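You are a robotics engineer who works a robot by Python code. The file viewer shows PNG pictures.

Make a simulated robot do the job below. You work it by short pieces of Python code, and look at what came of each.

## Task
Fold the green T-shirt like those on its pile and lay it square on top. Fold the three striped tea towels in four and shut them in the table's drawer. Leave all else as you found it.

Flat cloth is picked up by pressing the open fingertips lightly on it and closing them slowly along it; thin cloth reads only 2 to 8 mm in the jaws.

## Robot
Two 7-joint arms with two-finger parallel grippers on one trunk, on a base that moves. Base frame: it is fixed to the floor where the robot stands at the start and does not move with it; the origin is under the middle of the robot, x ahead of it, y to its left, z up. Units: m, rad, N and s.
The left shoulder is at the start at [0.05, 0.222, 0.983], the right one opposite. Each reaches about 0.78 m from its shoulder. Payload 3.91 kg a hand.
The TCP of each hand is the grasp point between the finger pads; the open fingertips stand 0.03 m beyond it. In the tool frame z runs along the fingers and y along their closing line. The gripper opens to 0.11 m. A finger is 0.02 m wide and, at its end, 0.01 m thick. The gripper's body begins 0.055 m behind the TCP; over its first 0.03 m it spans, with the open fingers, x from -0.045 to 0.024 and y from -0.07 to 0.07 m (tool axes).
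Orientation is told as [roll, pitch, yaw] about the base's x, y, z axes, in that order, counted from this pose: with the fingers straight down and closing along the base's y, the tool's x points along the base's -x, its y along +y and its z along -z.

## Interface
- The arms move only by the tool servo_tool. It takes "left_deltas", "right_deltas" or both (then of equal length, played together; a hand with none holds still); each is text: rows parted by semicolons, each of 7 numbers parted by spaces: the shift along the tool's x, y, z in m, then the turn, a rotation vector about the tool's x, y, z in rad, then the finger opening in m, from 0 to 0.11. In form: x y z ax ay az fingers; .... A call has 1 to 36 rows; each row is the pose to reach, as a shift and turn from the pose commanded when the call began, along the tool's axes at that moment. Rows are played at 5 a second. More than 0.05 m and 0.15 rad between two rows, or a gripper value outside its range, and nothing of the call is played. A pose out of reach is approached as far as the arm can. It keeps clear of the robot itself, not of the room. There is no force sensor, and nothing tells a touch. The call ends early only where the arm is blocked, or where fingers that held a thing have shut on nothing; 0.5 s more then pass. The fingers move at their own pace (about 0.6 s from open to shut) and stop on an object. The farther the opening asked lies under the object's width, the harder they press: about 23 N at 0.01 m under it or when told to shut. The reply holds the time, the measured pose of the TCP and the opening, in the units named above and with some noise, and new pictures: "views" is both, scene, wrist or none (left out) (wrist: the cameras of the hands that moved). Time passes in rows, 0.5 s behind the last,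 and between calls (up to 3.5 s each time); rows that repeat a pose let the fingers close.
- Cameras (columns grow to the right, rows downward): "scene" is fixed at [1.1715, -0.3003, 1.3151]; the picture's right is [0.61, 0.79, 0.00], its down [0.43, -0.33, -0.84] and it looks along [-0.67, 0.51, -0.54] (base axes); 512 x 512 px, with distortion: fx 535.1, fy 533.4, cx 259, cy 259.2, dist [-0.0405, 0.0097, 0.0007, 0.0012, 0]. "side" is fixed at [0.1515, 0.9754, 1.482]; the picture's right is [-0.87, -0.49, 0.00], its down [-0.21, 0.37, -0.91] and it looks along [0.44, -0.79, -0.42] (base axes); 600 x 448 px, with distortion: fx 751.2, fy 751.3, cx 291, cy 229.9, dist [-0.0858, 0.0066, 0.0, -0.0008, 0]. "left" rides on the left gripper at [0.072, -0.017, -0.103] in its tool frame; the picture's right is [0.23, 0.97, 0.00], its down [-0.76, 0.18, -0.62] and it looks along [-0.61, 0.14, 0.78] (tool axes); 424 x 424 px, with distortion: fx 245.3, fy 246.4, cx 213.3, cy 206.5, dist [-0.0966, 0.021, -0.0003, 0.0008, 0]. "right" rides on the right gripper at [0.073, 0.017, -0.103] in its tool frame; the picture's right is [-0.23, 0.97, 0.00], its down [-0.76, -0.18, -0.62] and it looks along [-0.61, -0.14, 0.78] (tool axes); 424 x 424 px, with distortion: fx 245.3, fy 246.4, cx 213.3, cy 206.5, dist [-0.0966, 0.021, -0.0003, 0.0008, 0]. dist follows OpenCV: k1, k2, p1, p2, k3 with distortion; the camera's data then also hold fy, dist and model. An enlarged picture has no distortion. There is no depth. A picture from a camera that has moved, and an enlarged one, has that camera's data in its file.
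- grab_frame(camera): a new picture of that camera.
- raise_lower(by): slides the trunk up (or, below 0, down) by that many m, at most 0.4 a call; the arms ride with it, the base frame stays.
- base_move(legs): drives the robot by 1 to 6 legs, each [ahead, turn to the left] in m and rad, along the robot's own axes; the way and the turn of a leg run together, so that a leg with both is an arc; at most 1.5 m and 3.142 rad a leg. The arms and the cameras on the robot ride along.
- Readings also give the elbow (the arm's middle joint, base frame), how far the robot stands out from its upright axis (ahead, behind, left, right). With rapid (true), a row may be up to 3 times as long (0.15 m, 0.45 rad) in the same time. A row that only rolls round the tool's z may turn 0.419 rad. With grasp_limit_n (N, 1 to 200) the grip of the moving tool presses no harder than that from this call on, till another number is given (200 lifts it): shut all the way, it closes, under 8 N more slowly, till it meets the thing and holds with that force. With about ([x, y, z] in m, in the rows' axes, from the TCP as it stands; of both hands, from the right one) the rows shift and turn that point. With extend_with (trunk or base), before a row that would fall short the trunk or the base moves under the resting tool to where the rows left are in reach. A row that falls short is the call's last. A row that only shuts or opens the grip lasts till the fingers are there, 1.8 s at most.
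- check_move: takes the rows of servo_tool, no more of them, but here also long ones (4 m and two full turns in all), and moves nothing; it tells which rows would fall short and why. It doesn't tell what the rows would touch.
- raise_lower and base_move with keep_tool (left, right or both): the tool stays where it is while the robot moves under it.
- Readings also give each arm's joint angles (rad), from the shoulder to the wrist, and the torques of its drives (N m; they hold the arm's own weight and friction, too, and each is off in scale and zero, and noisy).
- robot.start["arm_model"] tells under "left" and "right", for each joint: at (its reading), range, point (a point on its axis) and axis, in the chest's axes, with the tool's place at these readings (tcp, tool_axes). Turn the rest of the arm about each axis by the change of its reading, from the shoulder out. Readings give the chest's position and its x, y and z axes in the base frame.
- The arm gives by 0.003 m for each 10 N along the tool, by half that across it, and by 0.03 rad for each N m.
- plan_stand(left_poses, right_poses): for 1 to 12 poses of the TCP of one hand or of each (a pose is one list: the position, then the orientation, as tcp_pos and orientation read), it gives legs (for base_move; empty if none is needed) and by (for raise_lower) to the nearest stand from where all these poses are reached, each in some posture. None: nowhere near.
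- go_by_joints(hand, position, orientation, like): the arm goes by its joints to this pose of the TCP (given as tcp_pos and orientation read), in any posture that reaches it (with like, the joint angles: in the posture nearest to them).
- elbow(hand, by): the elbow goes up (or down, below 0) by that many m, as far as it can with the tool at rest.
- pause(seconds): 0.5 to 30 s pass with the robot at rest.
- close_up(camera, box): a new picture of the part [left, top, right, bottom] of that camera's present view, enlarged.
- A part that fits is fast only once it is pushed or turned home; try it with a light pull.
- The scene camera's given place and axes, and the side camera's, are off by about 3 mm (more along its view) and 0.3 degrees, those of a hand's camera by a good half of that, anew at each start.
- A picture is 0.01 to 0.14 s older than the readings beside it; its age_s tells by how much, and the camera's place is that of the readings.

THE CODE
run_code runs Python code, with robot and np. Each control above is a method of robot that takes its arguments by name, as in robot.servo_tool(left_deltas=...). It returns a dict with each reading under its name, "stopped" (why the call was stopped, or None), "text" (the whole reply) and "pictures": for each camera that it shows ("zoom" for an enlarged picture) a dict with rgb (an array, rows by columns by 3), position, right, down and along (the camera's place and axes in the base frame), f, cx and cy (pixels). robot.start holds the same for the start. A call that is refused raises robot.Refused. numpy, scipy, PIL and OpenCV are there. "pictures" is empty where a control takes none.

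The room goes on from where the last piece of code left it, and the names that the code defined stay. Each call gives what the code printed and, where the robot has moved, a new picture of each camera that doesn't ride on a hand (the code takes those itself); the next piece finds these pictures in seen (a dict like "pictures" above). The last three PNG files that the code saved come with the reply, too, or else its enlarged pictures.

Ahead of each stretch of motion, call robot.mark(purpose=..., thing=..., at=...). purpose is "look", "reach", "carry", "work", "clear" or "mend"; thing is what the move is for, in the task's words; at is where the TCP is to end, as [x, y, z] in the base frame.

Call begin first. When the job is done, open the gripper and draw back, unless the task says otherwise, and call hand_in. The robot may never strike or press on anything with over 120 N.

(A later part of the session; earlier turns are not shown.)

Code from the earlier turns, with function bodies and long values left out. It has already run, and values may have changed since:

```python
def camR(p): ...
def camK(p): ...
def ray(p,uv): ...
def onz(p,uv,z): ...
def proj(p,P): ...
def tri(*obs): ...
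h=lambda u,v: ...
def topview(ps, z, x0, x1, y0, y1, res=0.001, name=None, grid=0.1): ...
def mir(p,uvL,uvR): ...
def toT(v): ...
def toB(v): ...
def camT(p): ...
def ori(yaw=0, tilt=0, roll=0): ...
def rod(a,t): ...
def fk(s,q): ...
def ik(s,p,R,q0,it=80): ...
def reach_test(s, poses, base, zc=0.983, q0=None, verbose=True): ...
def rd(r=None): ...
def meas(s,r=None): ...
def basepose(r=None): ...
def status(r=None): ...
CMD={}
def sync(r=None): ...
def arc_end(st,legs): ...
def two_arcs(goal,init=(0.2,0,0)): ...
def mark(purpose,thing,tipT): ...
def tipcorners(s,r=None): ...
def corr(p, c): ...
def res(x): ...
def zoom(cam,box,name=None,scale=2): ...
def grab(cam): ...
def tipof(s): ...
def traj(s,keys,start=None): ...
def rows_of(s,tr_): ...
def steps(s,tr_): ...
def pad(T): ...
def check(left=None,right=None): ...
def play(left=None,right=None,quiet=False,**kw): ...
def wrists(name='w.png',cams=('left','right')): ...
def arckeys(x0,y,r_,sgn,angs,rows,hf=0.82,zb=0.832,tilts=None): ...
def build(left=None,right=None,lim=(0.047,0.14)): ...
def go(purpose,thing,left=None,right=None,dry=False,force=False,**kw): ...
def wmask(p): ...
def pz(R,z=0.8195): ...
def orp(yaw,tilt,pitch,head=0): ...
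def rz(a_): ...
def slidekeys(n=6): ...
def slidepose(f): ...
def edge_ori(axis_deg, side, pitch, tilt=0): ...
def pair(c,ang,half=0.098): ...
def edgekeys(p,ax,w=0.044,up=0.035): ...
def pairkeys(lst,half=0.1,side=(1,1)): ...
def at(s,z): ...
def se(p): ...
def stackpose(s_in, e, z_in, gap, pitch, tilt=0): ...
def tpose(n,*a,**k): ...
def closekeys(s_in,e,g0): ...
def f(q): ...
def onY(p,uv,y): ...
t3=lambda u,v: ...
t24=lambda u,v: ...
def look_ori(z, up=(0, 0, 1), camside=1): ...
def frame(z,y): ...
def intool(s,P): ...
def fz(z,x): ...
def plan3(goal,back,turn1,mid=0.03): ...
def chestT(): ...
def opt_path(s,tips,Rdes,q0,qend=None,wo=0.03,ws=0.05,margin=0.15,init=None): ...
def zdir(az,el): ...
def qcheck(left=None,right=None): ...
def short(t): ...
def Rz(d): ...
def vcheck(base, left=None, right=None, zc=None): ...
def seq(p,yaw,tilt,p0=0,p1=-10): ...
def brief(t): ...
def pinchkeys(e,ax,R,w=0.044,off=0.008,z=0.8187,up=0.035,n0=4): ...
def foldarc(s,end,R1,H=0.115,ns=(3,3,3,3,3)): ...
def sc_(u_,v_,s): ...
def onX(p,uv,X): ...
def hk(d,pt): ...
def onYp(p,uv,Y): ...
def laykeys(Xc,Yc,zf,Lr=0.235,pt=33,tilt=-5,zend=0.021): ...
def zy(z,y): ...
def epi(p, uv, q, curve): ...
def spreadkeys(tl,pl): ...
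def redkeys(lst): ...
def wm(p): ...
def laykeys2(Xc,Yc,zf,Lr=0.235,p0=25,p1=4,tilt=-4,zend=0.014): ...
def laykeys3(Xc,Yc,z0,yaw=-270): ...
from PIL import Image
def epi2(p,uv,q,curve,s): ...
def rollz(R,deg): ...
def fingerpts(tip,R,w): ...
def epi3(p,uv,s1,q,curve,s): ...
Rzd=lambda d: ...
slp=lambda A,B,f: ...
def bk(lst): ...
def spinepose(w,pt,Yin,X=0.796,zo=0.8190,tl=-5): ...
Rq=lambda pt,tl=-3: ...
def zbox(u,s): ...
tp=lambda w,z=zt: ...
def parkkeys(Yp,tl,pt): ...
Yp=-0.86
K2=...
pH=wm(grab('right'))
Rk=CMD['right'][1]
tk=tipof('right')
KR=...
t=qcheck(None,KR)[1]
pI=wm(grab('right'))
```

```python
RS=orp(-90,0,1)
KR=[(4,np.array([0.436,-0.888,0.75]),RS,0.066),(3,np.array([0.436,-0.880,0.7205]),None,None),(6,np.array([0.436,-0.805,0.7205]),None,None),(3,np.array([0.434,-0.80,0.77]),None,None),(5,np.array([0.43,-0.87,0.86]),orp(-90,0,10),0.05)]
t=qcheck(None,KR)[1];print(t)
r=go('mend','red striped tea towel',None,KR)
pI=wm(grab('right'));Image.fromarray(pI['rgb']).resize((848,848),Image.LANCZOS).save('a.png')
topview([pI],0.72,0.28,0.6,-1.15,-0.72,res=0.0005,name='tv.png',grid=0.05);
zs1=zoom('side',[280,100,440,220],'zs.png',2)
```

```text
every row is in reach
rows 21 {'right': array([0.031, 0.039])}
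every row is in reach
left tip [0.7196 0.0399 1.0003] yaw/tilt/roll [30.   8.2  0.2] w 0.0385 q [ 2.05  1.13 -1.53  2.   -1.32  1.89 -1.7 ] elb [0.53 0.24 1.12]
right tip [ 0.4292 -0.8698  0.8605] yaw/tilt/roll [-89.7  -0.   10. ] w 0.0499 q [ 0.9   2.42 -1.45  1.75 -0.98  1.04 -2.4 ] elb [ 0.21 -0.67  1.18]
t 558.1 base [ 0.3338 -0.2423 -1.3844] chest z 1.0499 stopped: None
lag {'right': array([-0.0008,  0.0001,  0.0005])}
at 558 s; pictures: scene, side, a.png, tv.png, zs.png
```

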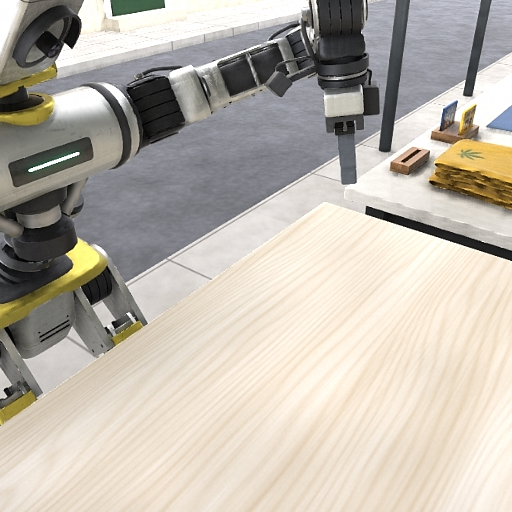

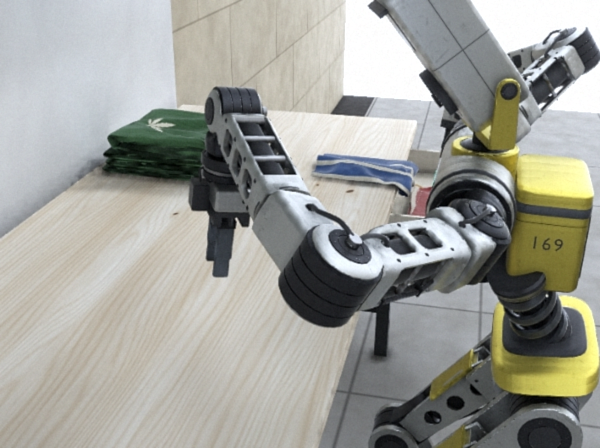

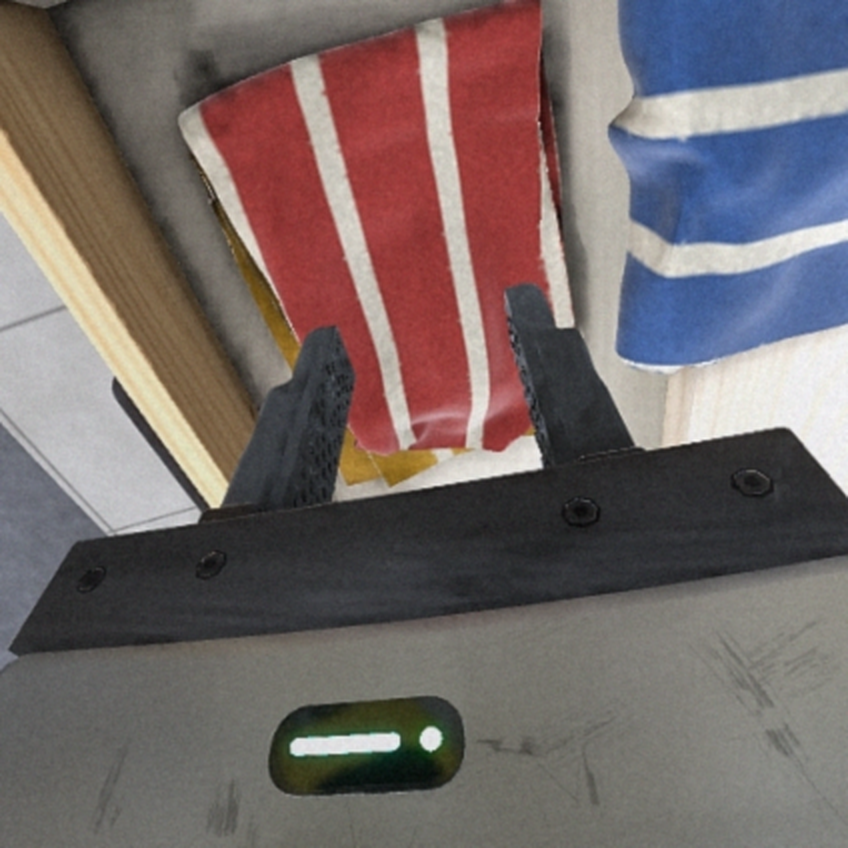

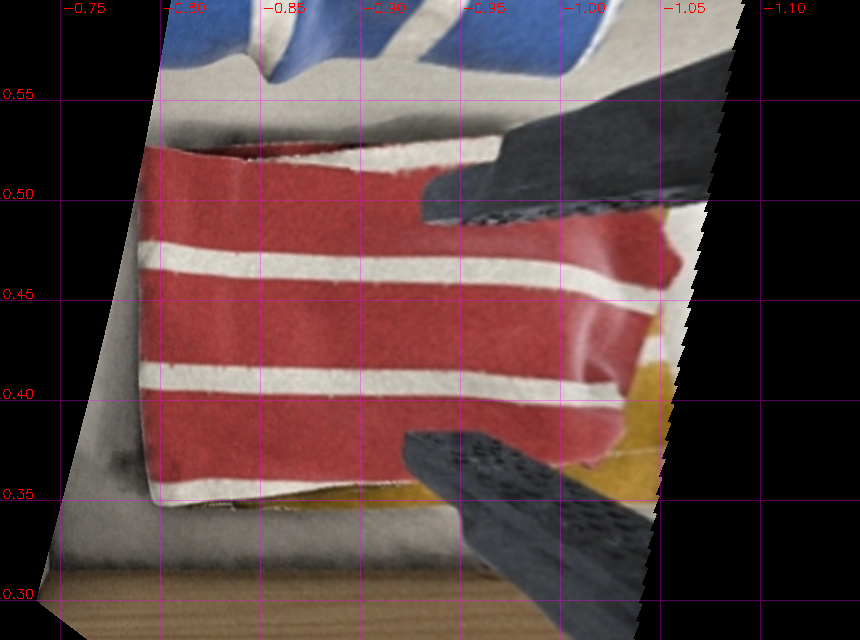

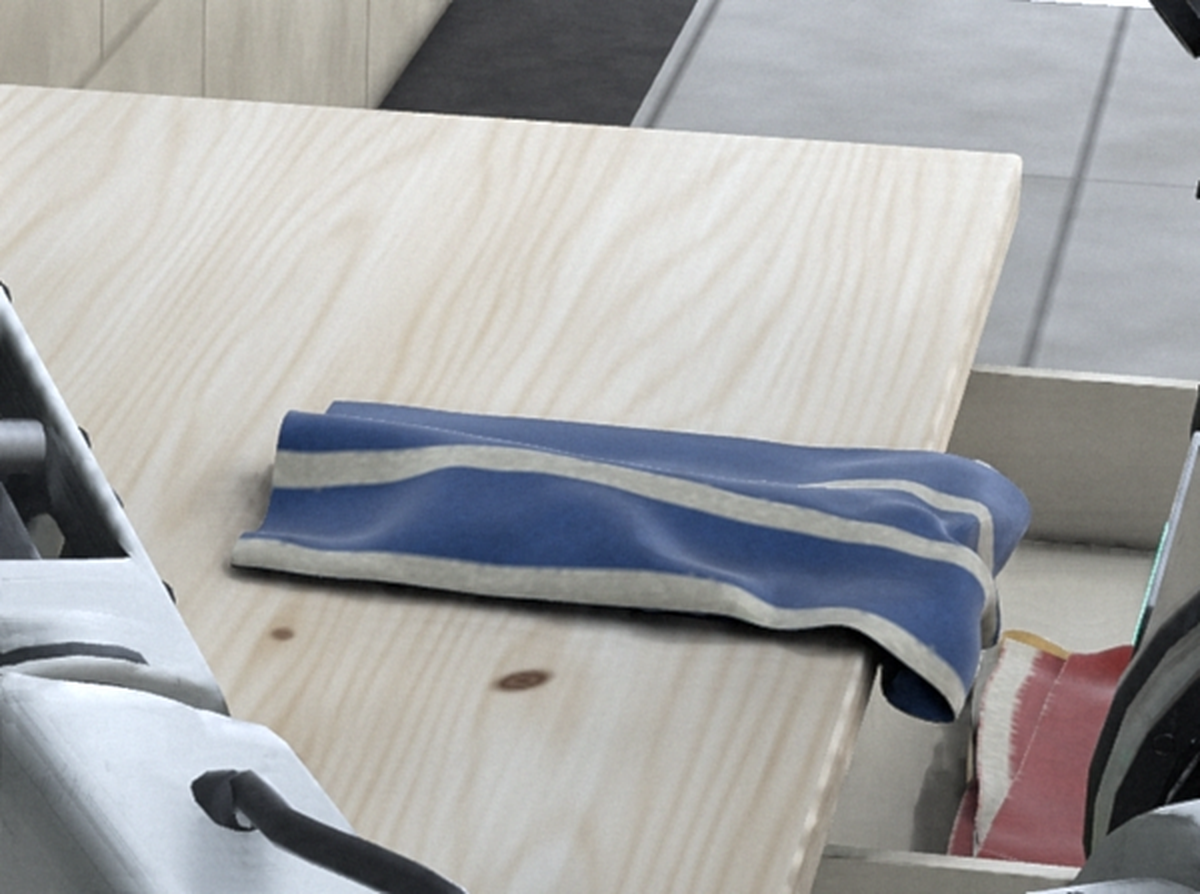

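```python
zI1=zoom('right',[165,165,275,255],'z1.png',2)
zI2=zoom('right',[270,20,424,200],'z2.png',2)
zs2_=zoom('side',[375,140,435,200],'zs.png',2)
```

```text
at 558 s; pictures: z1.png, z2.png, zs.png
```

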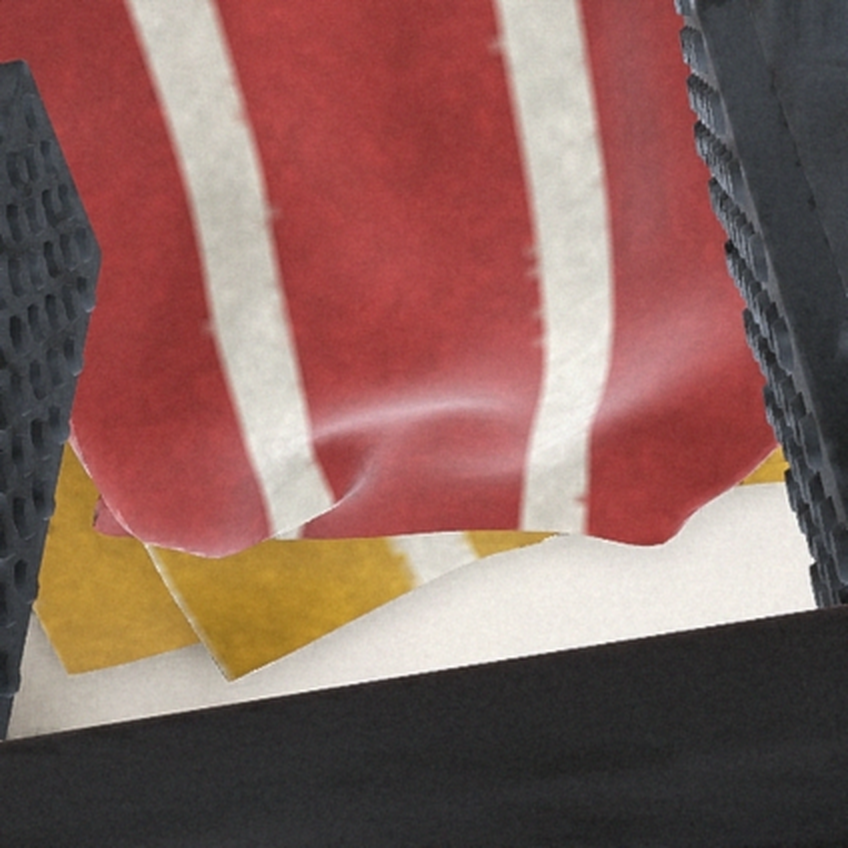

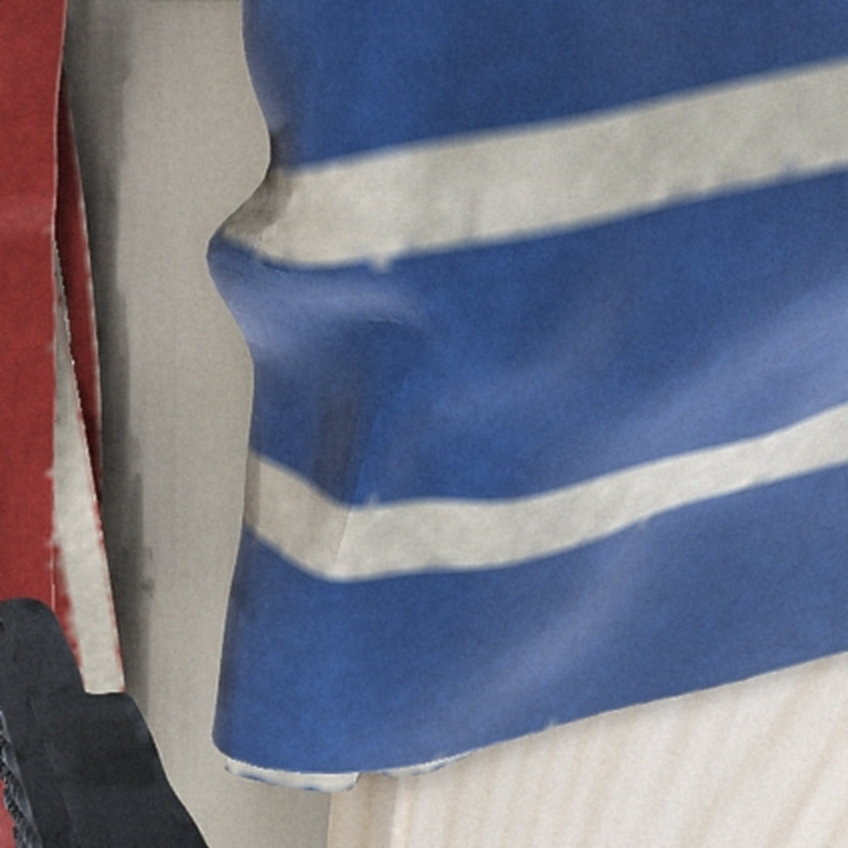

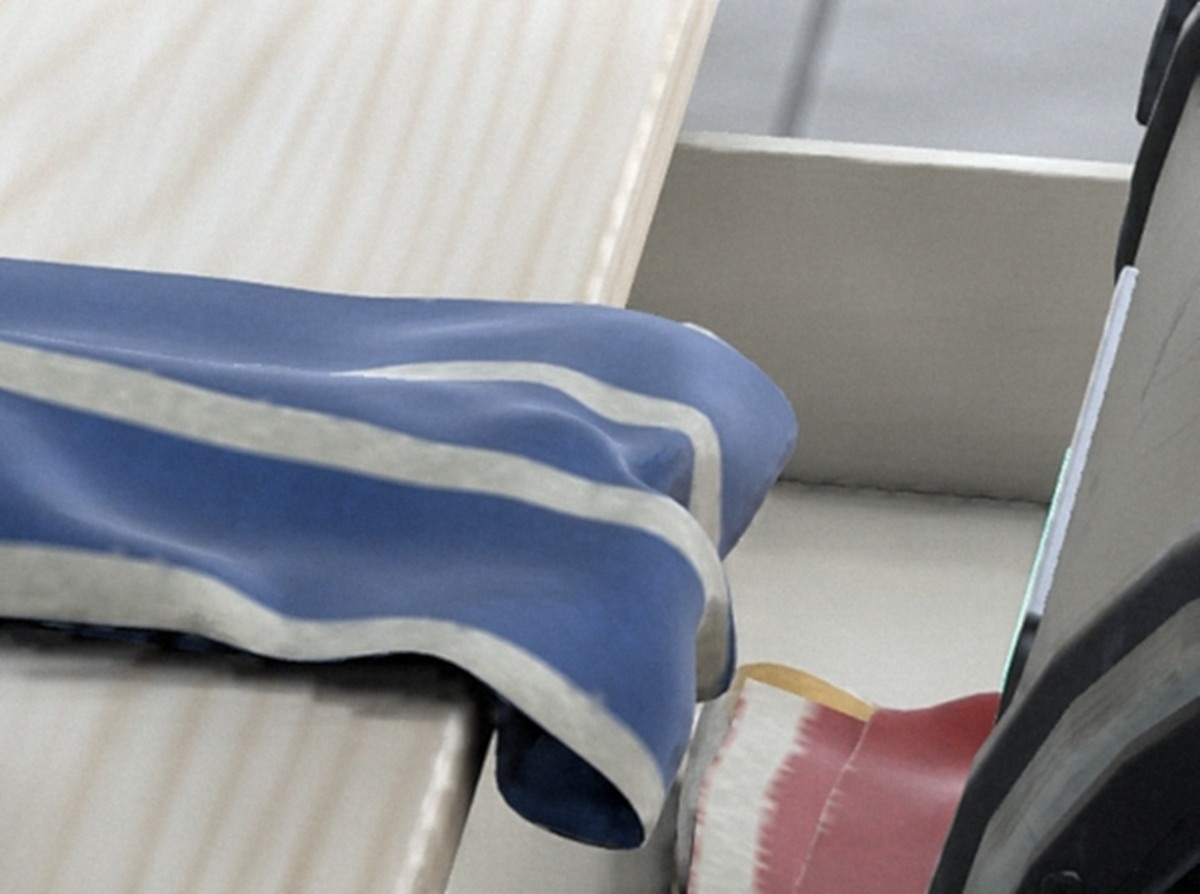

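```python
for nm,a,b_ in [('far corner',(zI2,h(213,745)),(zs2_,h(797,432))),('st far top',(zI2,h(352,505)),(zs2_,h(690,432))),('bump',(zI2,h(207,258)),(zs2_,h(735,655)))]: print(nm,tri(a,b_))
for uv in [(645,848),(665,790),(510,800),(500,690),(440,620)]: print(uv,np.round(onYp(zs2_,h(*uv),-0.775),4))
def Rh(az,el): 
    z=zdir(az,el);return fz(z,np.cross([0,0,1.],z))   # camera on the left
print(np.round(Rh(0,-42),2),np.round(orp(-90,0,48),2))
for az in [0,-15,-30,-45]:
    for el in [-35,-25,-15]:
        R=Rh(az,el);g=np.array([0.543,-0.862,0.812])
        K=[(8,g-R[:,2]*0.05+[0,0,-0.012],R,0.06),(3,g+[0,0,-0.015],None,None),(2,g,None,0)]
        print(az,el,brief(short(qcheck(None,K)[1])))
```

```text
far corner (array([ 0.5183, -0.9363,  0.8081]), [0.0011, 0.0011])
st far top (array([ 0.5328, -0.8799,  0.8274]), [0.0008, 0.0008])
bump (array([ 0.519 , -0.8402,  0.8031]), [0.0017, 0.0017])
(645, 848) [ 0.5282 -0.775   0.7949]
(665, 790) [ 0.5257 -0.775   0.8053]
(510, 800) [ 0.5503 -0.775   0.8012]
(500, 690) [ 0.553 -0.775  0.82 ]
(440, 620) [ 0.5632 -0.775   0.8311]
[[-0.    0.67  0.74]
 [ 1.    0.    0.  ]
 [ 0.    0.74 -0.67]] [[-0.    0.67  0.74]
 [ 1.    0.    0.  ]
 [-0.    0.74 -0.67]]
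0 -35 every row is in reach
0 -25 right hand would fall short: row 8..10 (row 8: joint 2, 7 at its end; short by 0.006 m and 0.052 rad
0 -15 right hand would fall short: row 8..16 (row 8: joint 2, 7 at its end; short by 0.011 m and 0.14 rad
-15 -35 every row is in reach
-15 -25 right hand would fall short: row 6..10 (row 6: joint 2, 7 at its end; short by 0.005 m and 0.07 rad
-15 -15 right hand would fall short: row 6..16 (row 6: joint 2, 7 at its end; short by 0.005 m and 0.07 rad
-30 -35 right hand would fall short: row 7..8 (row 7: joint 2, 7 at its end; short by 0.006 m and 0.052 rad
-30 -25 right hand would fall short: row 5..11 (row 5: joint 2, 7 at its end; short by 0.003 m and 0.035 rad
-30 -15 right hand would fall short: row 6..17 (row 6: joint 2, 7 at its end; short by 0.009 m and 0.14 rad
-45 -35 right hand would fall short: row 5..7 (row 5: joint 2, 7 at its end; short by 0.006 m and 0.07 rad
-45 -25 right hand would fall short: row 5..10 (row 5: joint 2, 7 at its end; short by 0.009 m and 0.122 rad
-45 -15 right hand would fall short: row 5..14 (row 5: joint 2, 7 at its end; short by 0.005 m and 0.07 rad
at 558 s; pictures: scene, side
```

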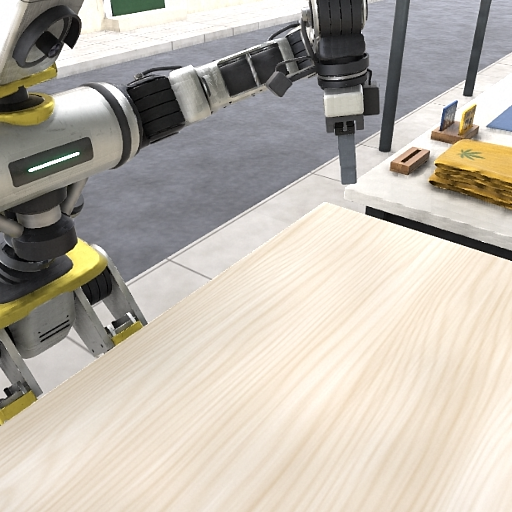

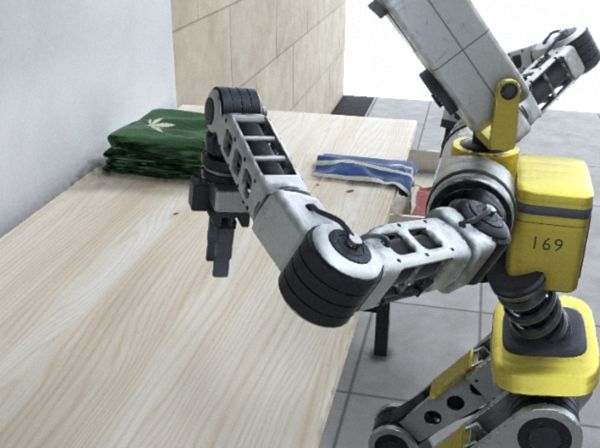

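```python
Rg=Rh(0,-34);yv=Rg[:,1];Yg=-0.858
lowtip=lambda X,z,w:np.array([X,Yg,z])+yv*w/2
KR=[(8,lowtip(0.49,0.79,0.08),Rg,0.08),(3,lowtip(0.525,0.772,0.08),None,0.08),(2,lowtip(0.539,0.776,0.078),None,0.078),(3,lowtip(0.533,0.803,0.056),None,0.056),(2,lowtip(0.528,0.812,0.042),None,0.042)]
t=qcheck(None,KR)[1];print(t)
T=build(None,KR)['right']
print([np.round((tp_+R_[:,1]*w_/2)[[0,2]],3).tolist() for tp_,R_,w_ in T[6:]])
if 'every' in t:
    r=go('mend','blue striped tea towel',None,KR)
    zs2_=zoom('side',[375,135,445,200],'zs.png',2)
    zC=zoom('right',[110,50,330,270],'zb.png',2)
```

```text
every row is in reach
[[0.524, 0.859], [0.535, 0.856], [0.547, 0.849], [0.559, 0.842], [0.57, 0.838], [0.578, 0.839], [0.583, 0.841], [0.578, 0.843], [0.571, 0.847], [0.564, 0.849], [0.557, 0.849], [0.551, 0.847]]
rows 18 {'right': array([0.015, 0.124])}
every row is in reach
left tip [0.7196 0.0398 1.0003] yaw/tilt/roll [30.   8.2  0.2] w 0.0385 q [ 2.05  1.13 -1.53  2.   -1.32  1.89 -1.7 ] elb [0.53 0.24 1.12]
right tip [ 0.5389 -0.8574  0.8299] yaw/tilt/roll [-89.8  -0.1  55.8] w 0.0424 q [ 1.66  2.45 -1.89  1.76 -0.76  0.73 -2.8 ] elb [ 0.16 -0.66  1.02]
t 562.0 base [ 0.3338 -0.2423 -1.3844] chest z 1.0499 stopped: None
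lag {'right': array([-0.0008,  0.0005,  0.0006])}
at 562 s; pictures: scene, side, zs.png, zb.png
```

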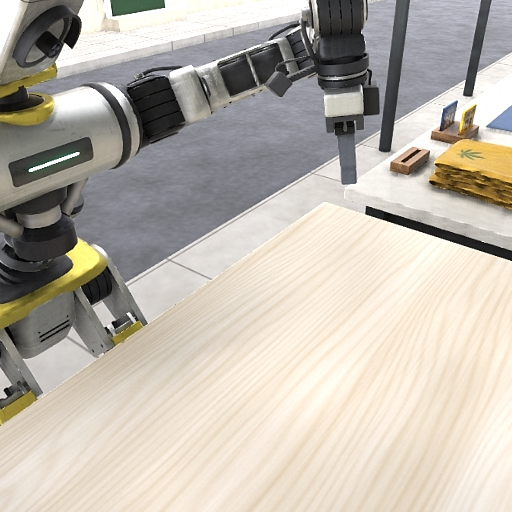

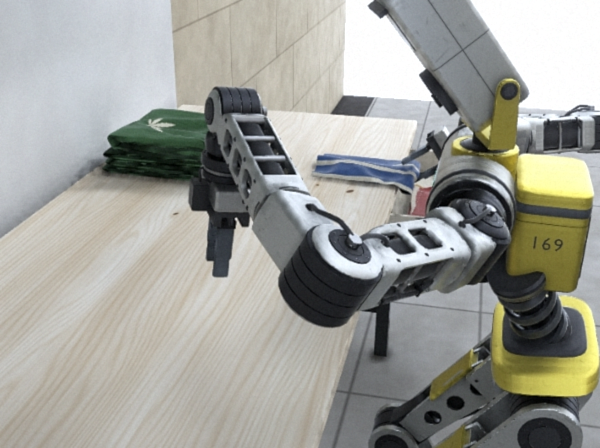

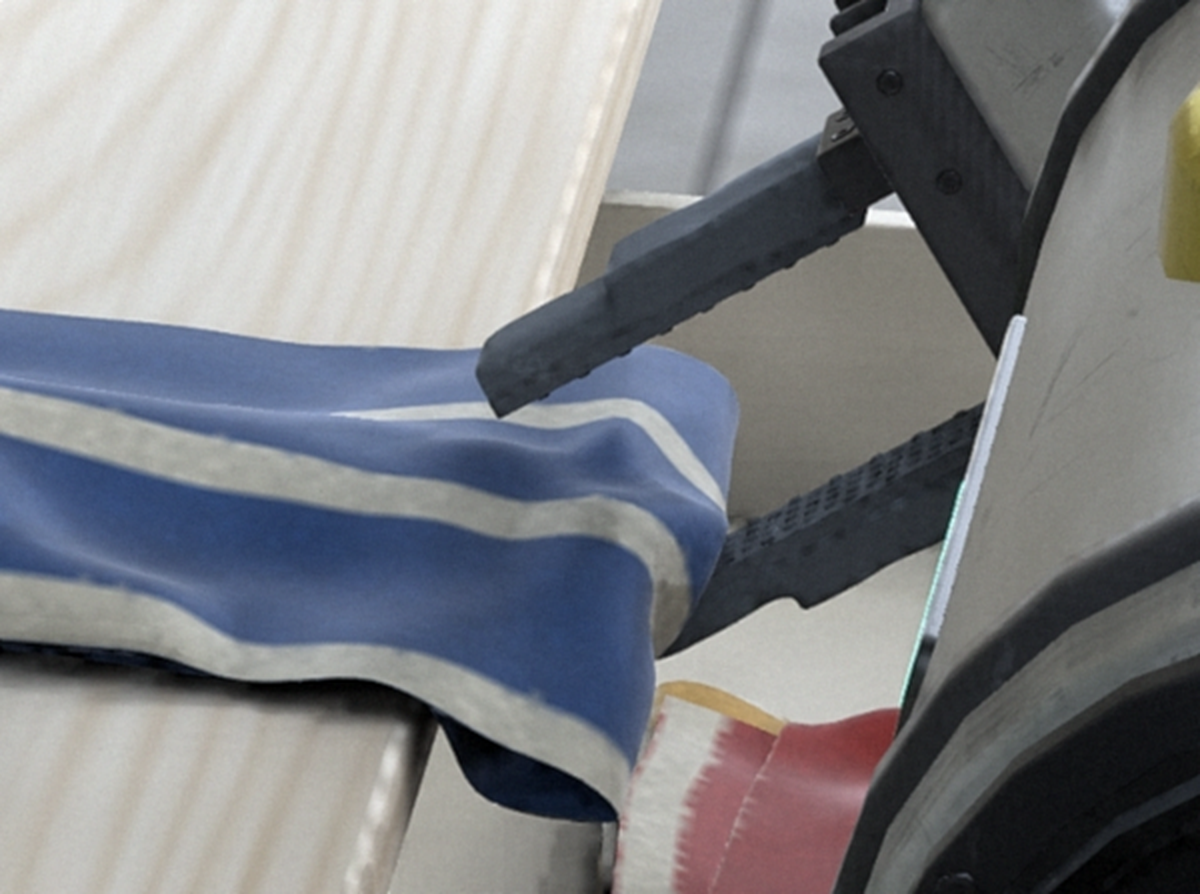

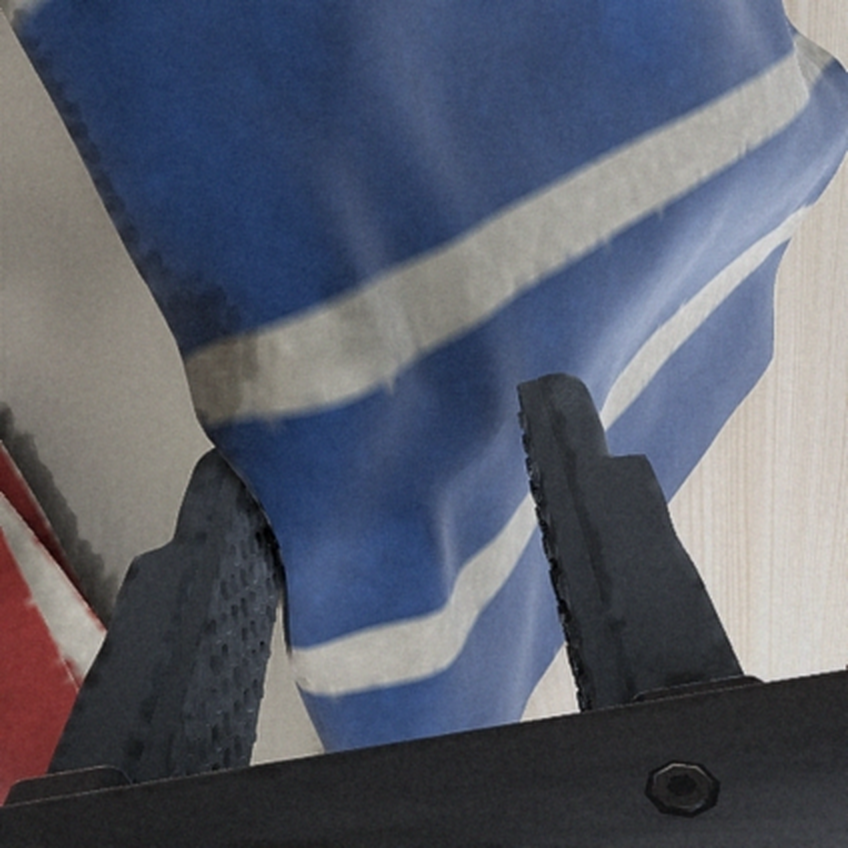

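```python
KR=[(3,lowtip(0.530,0.817,0.013),None,0.013),(1,lowtip(0.531,0.819,0.006),None,0.0),(1,None,None,0.0),(4,np.array([0.52,Yg,0.875]),orp(-90,0,48),None)]
r=go('mend','blue striped tea towel',None,KR)
zs2_=zoom('side',[300,100,450,210],'zs.png',2)
pH=wm(grab('right'));Image.fromarray(pH['rgb']).resize((848,848),Image.LANCZOS).save('a.png')
```

```text
rows 9 {'right': array([0.02 , 0.041])}
every row is in reach
left tip [0.7195 0.0397 1.0003] yaw/tilt/roll [30.   8.2  0.2] w 0.0385 q [ 2.05  1.13 -1.53  2.   -1.32  1.89 -1.7 ] elb [0.53 0.24 1.12]
right tip [ 0.5192 -0.8578  0.8753] yaw/tilt/roll [-90.   -0.   48.2] w 0.0039 q [ 1.43  2.48 -1.67  1.81 -0.78  0.81 -2.64] elb [ 0.15 -0.66  1.08]
t 564.3 base [ 0.3338 -0.2423 -1.3844] chest z 1.0498 stopped: None
lag {'right': array([-0.0008,  0.0002,  0.0002])}
at 565 s; pictures: scene, side, zs.png, a.png
```

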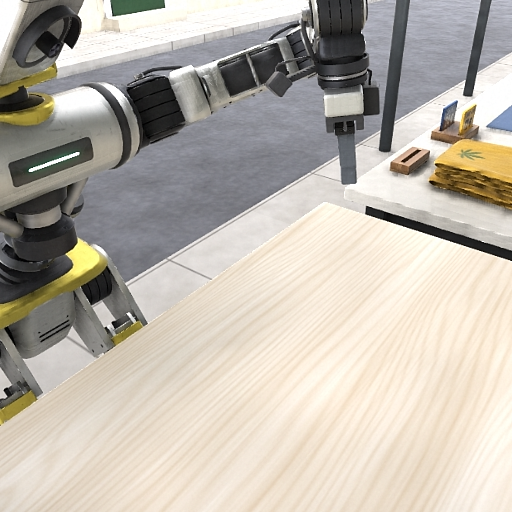

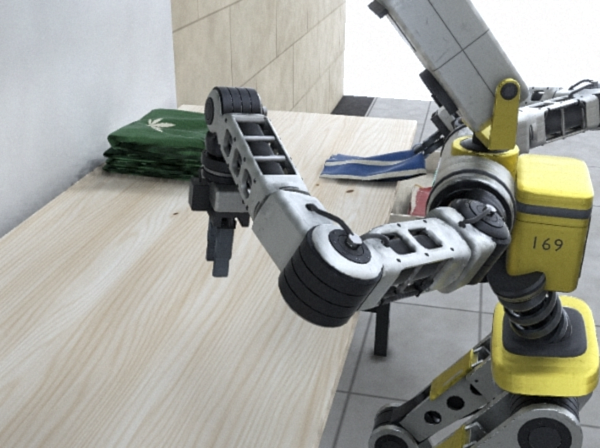

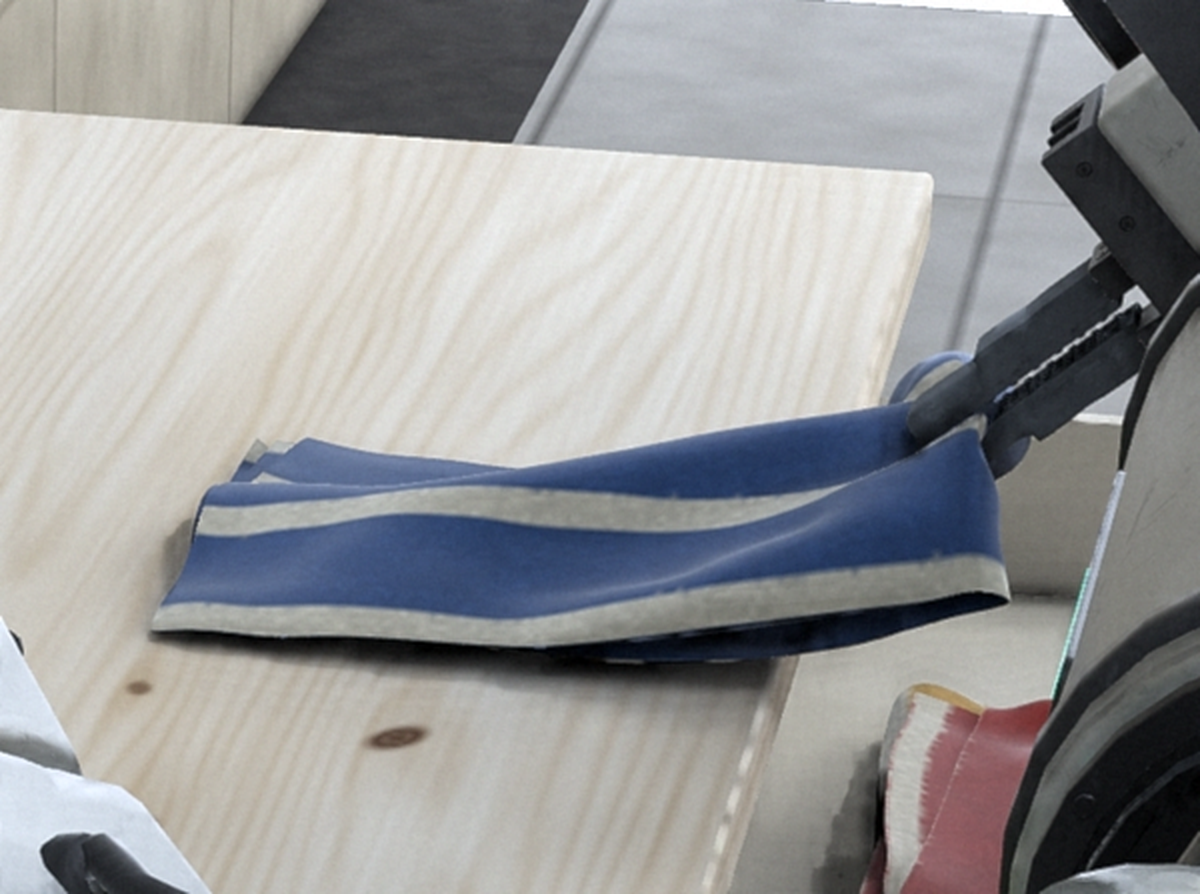

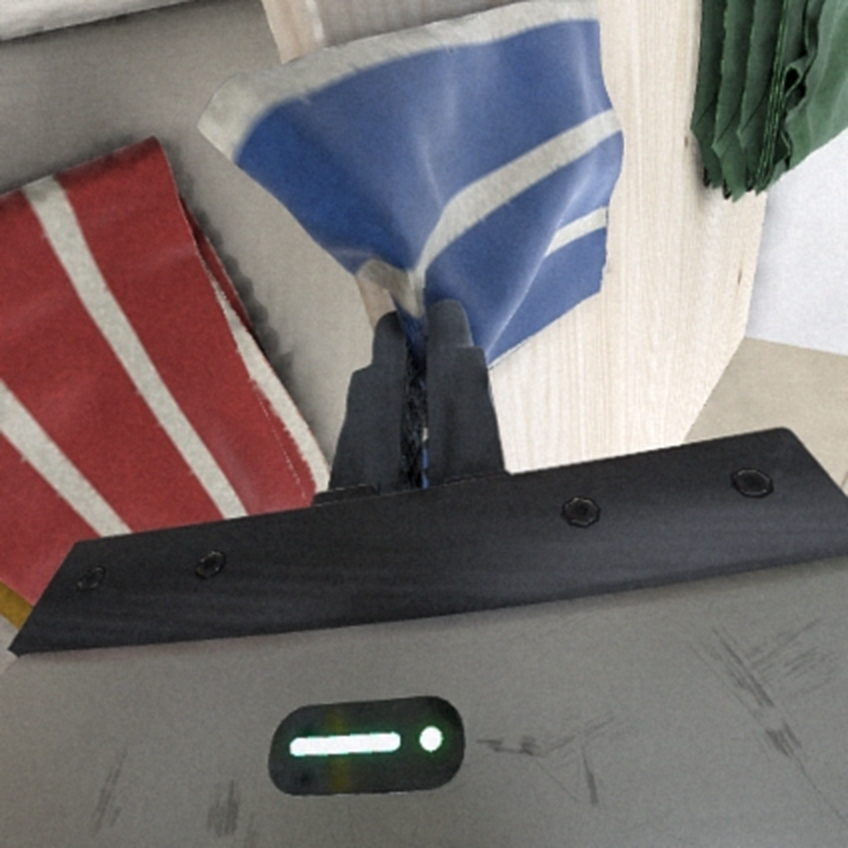

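```python
zs2_=zoom('side',[398,132,442,168],'zs.png',2)
zs3_=zoom('side',[315,145,365,185],'zs2.png',2)
zC=zoom('right',[160,110,260,210],'zb.png',2)
print([round(robot.grab_frame(camera='right').get('right_width',0),4) for i in range(3)])
```

```text
[0, 0, 0]
at 565 s; pictures: zs.png, zs2.png, zb.png
```

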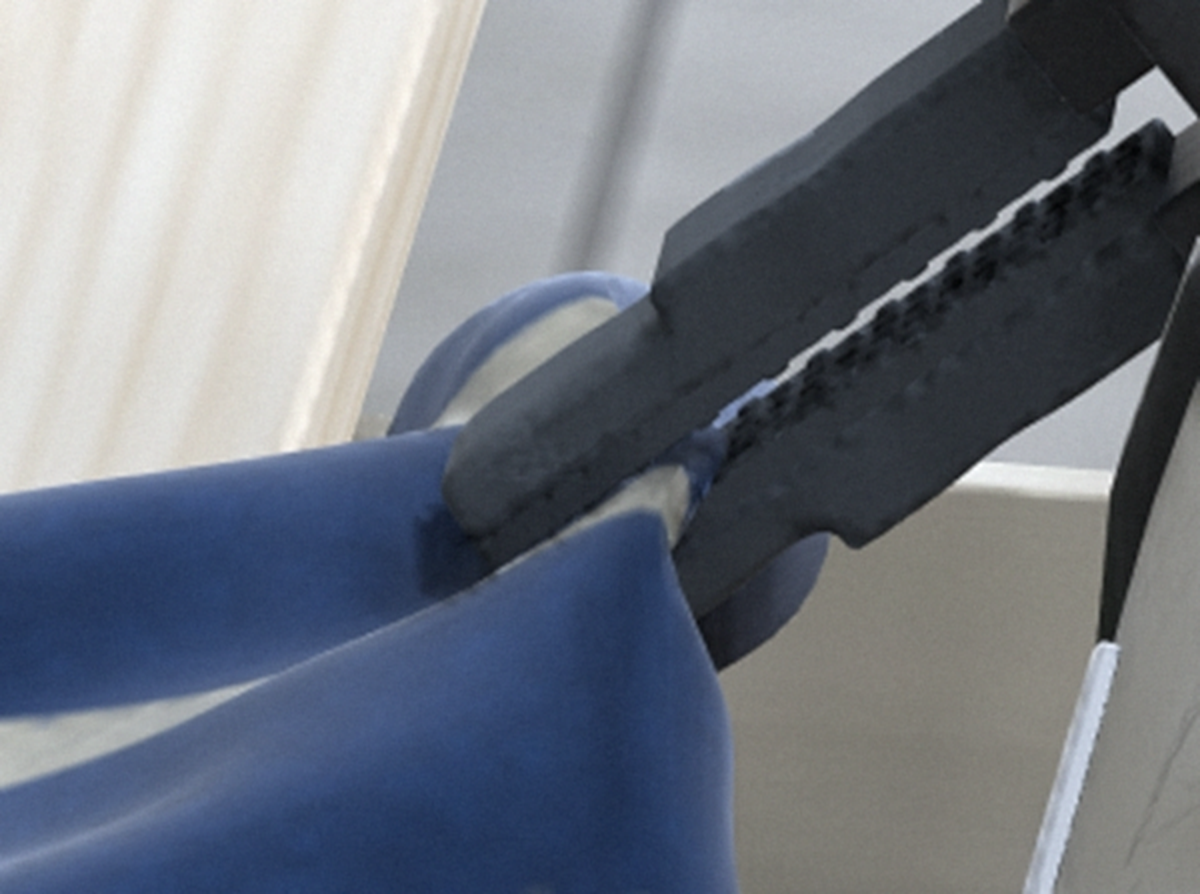

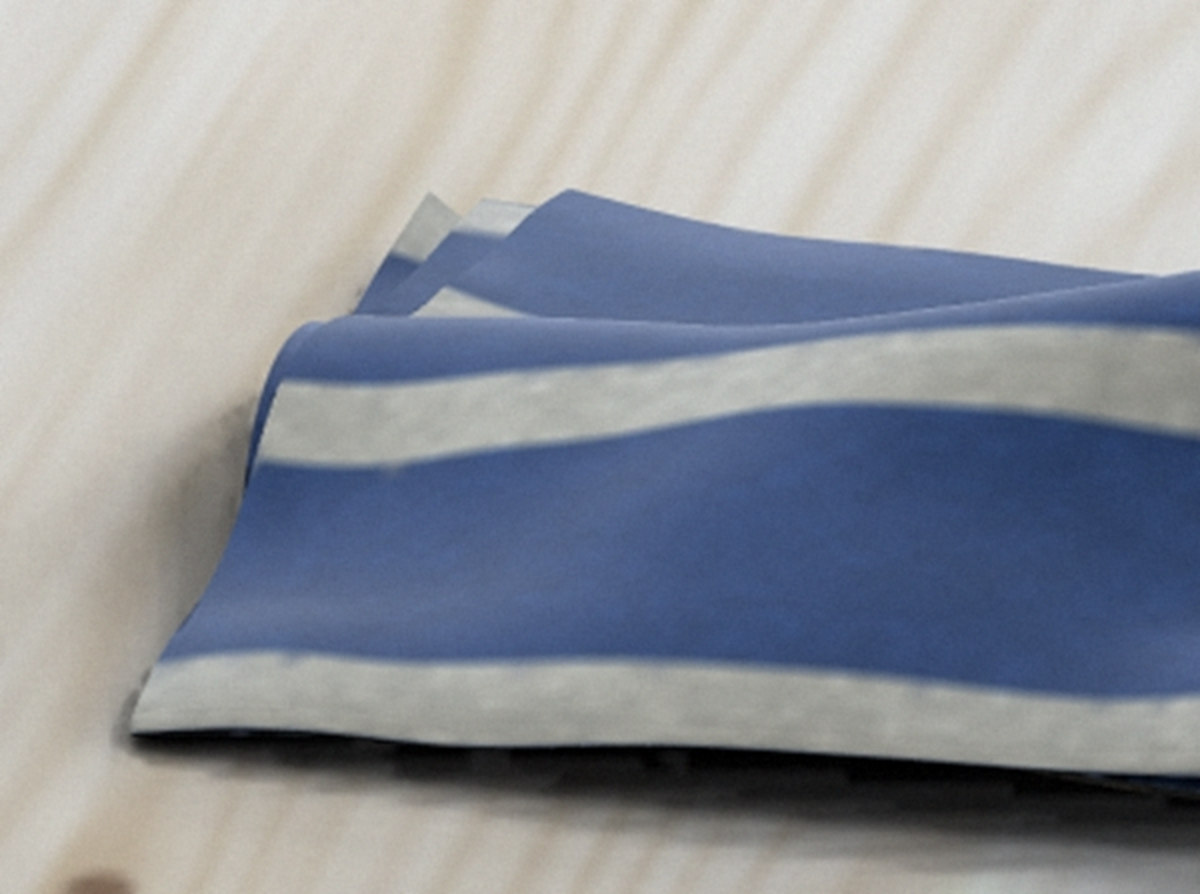

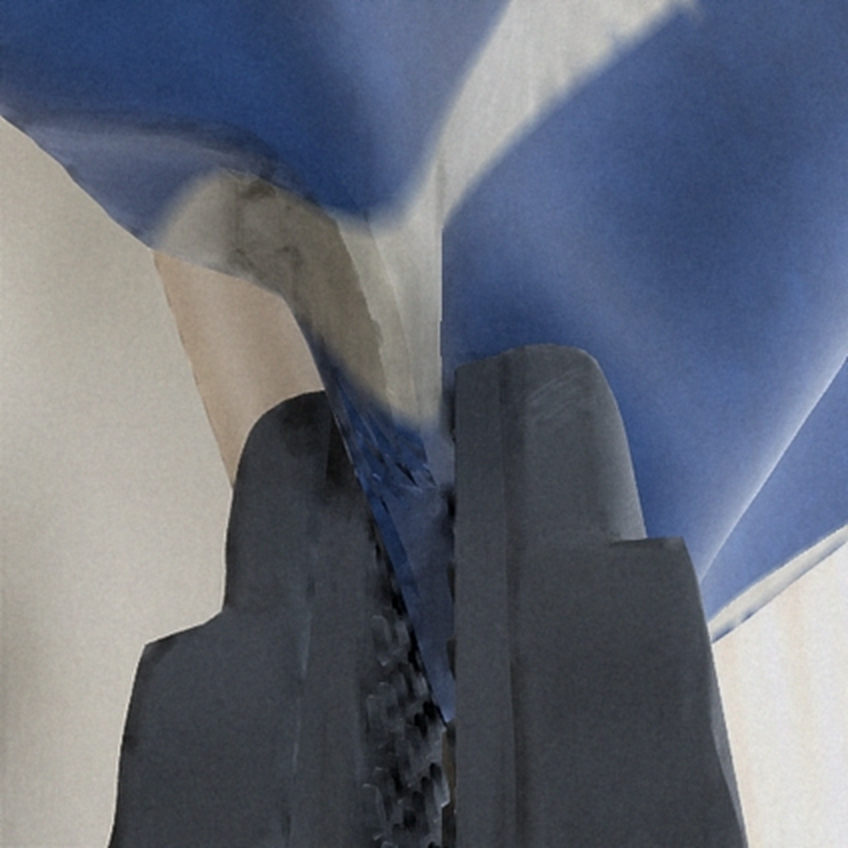

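```python
Rg=Rh(0,-35);g0=np.array([0.519,Yg,0.839])
KR=[(3,g0,Rg,None),(1,g0+Rg[:,1]*0.007,None,0.02),(1,g0+Rg[:,1]*0.009,None,0.024),(4,g0+Rg[:,1]*0.009+Rg[:,2]*0.027,None,None),(2,g0+Rg[:,1]*0.004+Rg[:,2]*0.027,None,0.012),(1,g0+Rg[:,1]*0.002+Rg[:,2]*0.027,None,0.0),(1,None,None,0.0),(4,np.array([0.53,Yg,0.875]),orp(-90,0,48),None)]
t=qcheck(None,KR)[1];print(t)
r=go('mend','blue striped tea towel',None,KR)
zs2_=zoom('side',[300,100,450,210],'zs.png',2)
pH=wm(grab('right'));Image.fromarray(pH['rgb']).resize((848,848),Image.LANCZOS).save('a.png')
```

```text
every row is in reach
rows 17 {'right': array([0.019, 0.05 ])}
every row is in reach
left tip [0.7196 0.0398 1.0003] yaw/tilt/roll [30.   8.2  0.2] w 0.0385 q [ 2.05  1.13 -1.53  2.   -1.32  1.89 -1.7 ] elb [0.53 0.24 1.12]
right tip [ 0.5292 -0.8572  0.8749] yaw/tilt/roll [-89.8  -0.   47.9] w 0.0049 q [ 1.42  2.45 -1.66  1.81 -0.79  0.79 -2.61] elb [ 0.16 -0.67  1.08]
t 568.3 base [ 0.3338 -0.2423 -1.3844] chest z 1.0498 stopped: None
lag {'right': array([-0.0007,  0.0008, -0.0001])}
at 568 s; pictures: scene, side, zs.png, a.png
```

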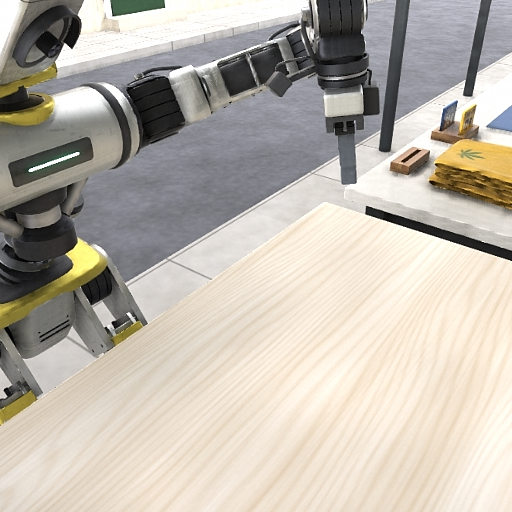

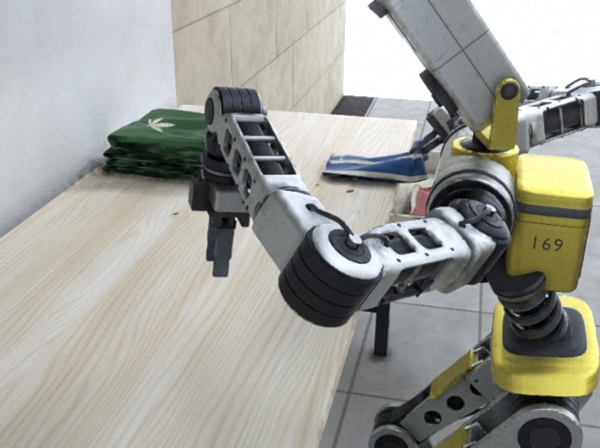

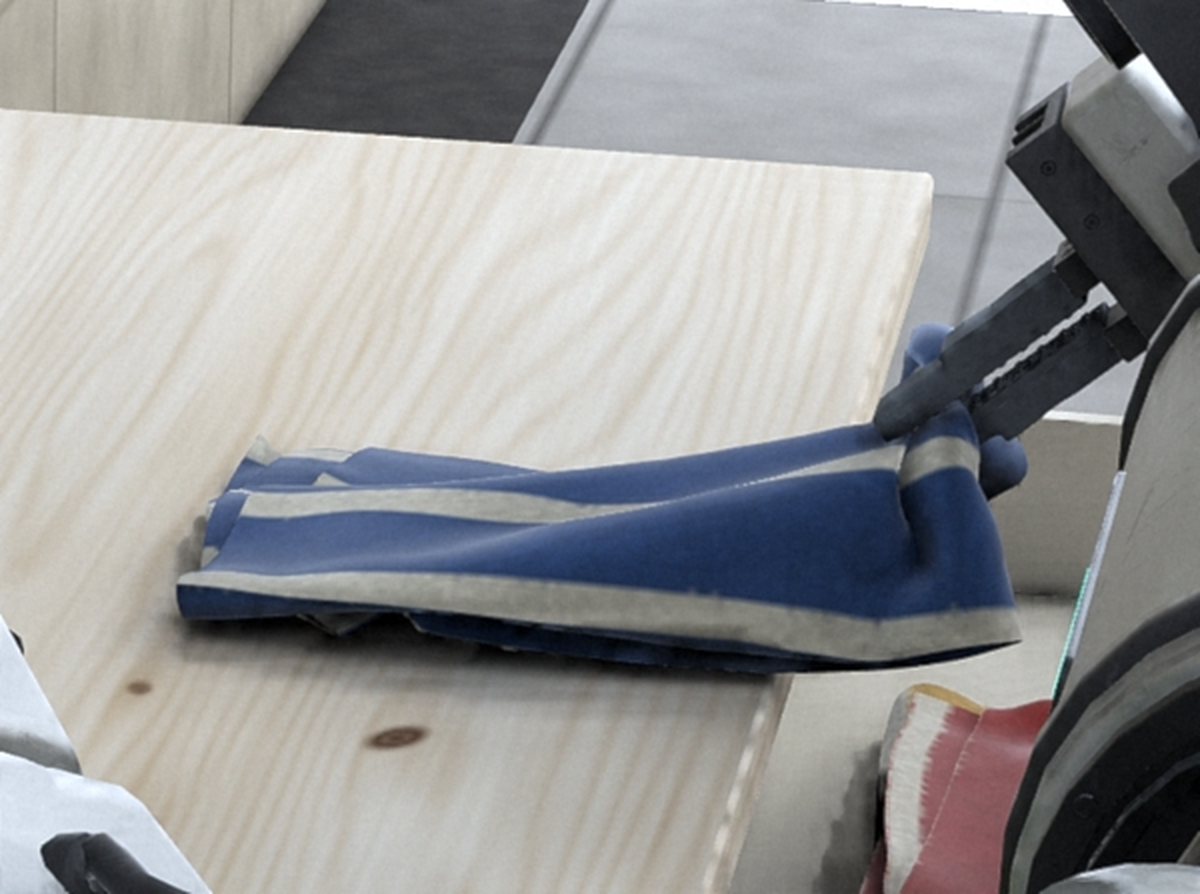

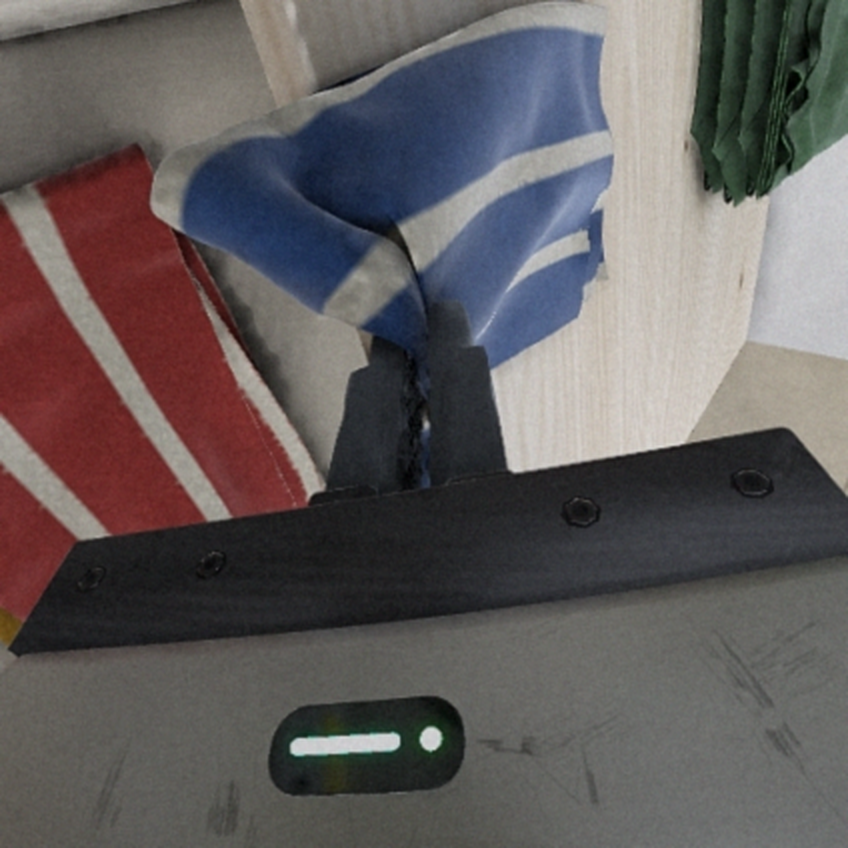

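```python
KR=[(4,np.array([0.575,Yg,0.965]),orp(-90,0,32),None),(4,np.array([0.64,Yg,1.045]),orp(-90,0,16),None),(4,np.array([0.665,Yg,1.092]),orp(-90,0,8),None)]
t=qcheck(None,KR)[1];print(t)
r=go('mend','blue striped tea towel',None,KR)
zs2_=zoom('side',[290,40,430,190],'zs.png',2)
pH=wm(grab('right'));Image.fromarray(pH['rgb']).resize((848,848),Image.LANCZOS).save('a.png')
```

```text
every row is in reach
rows 12 {'right': array([0.035, 0.081])}
every row is in reach
left tip [0.7198 0.0399 1.0002] yaw/tilt/roll [30.   8.2  0.2] w 0.0385 q [ 2.05  1.13 -1.53  2.   -1.32  1.89 -1.7 ] elb [0.53 0.24 1.12]
right tip [ 0.6645 -0.8574  1.0925] yaw/tilt/roll [-89.7  -0.3   8.1] w 0.0049 q [-0.08  2.26 -0.12  0.97 -0.81  1.67 -2.12] elb [ 0.41 -0.7   1.24]
t 571.1 base [ 0.3338 -0.2423 -1.3844] chest z 1.0498 stopped: None
lag {'right': array([-0.0005,  0.0004,  0.0005])}
at 572 s; pictures: scene, side, zs.png, a.png
```

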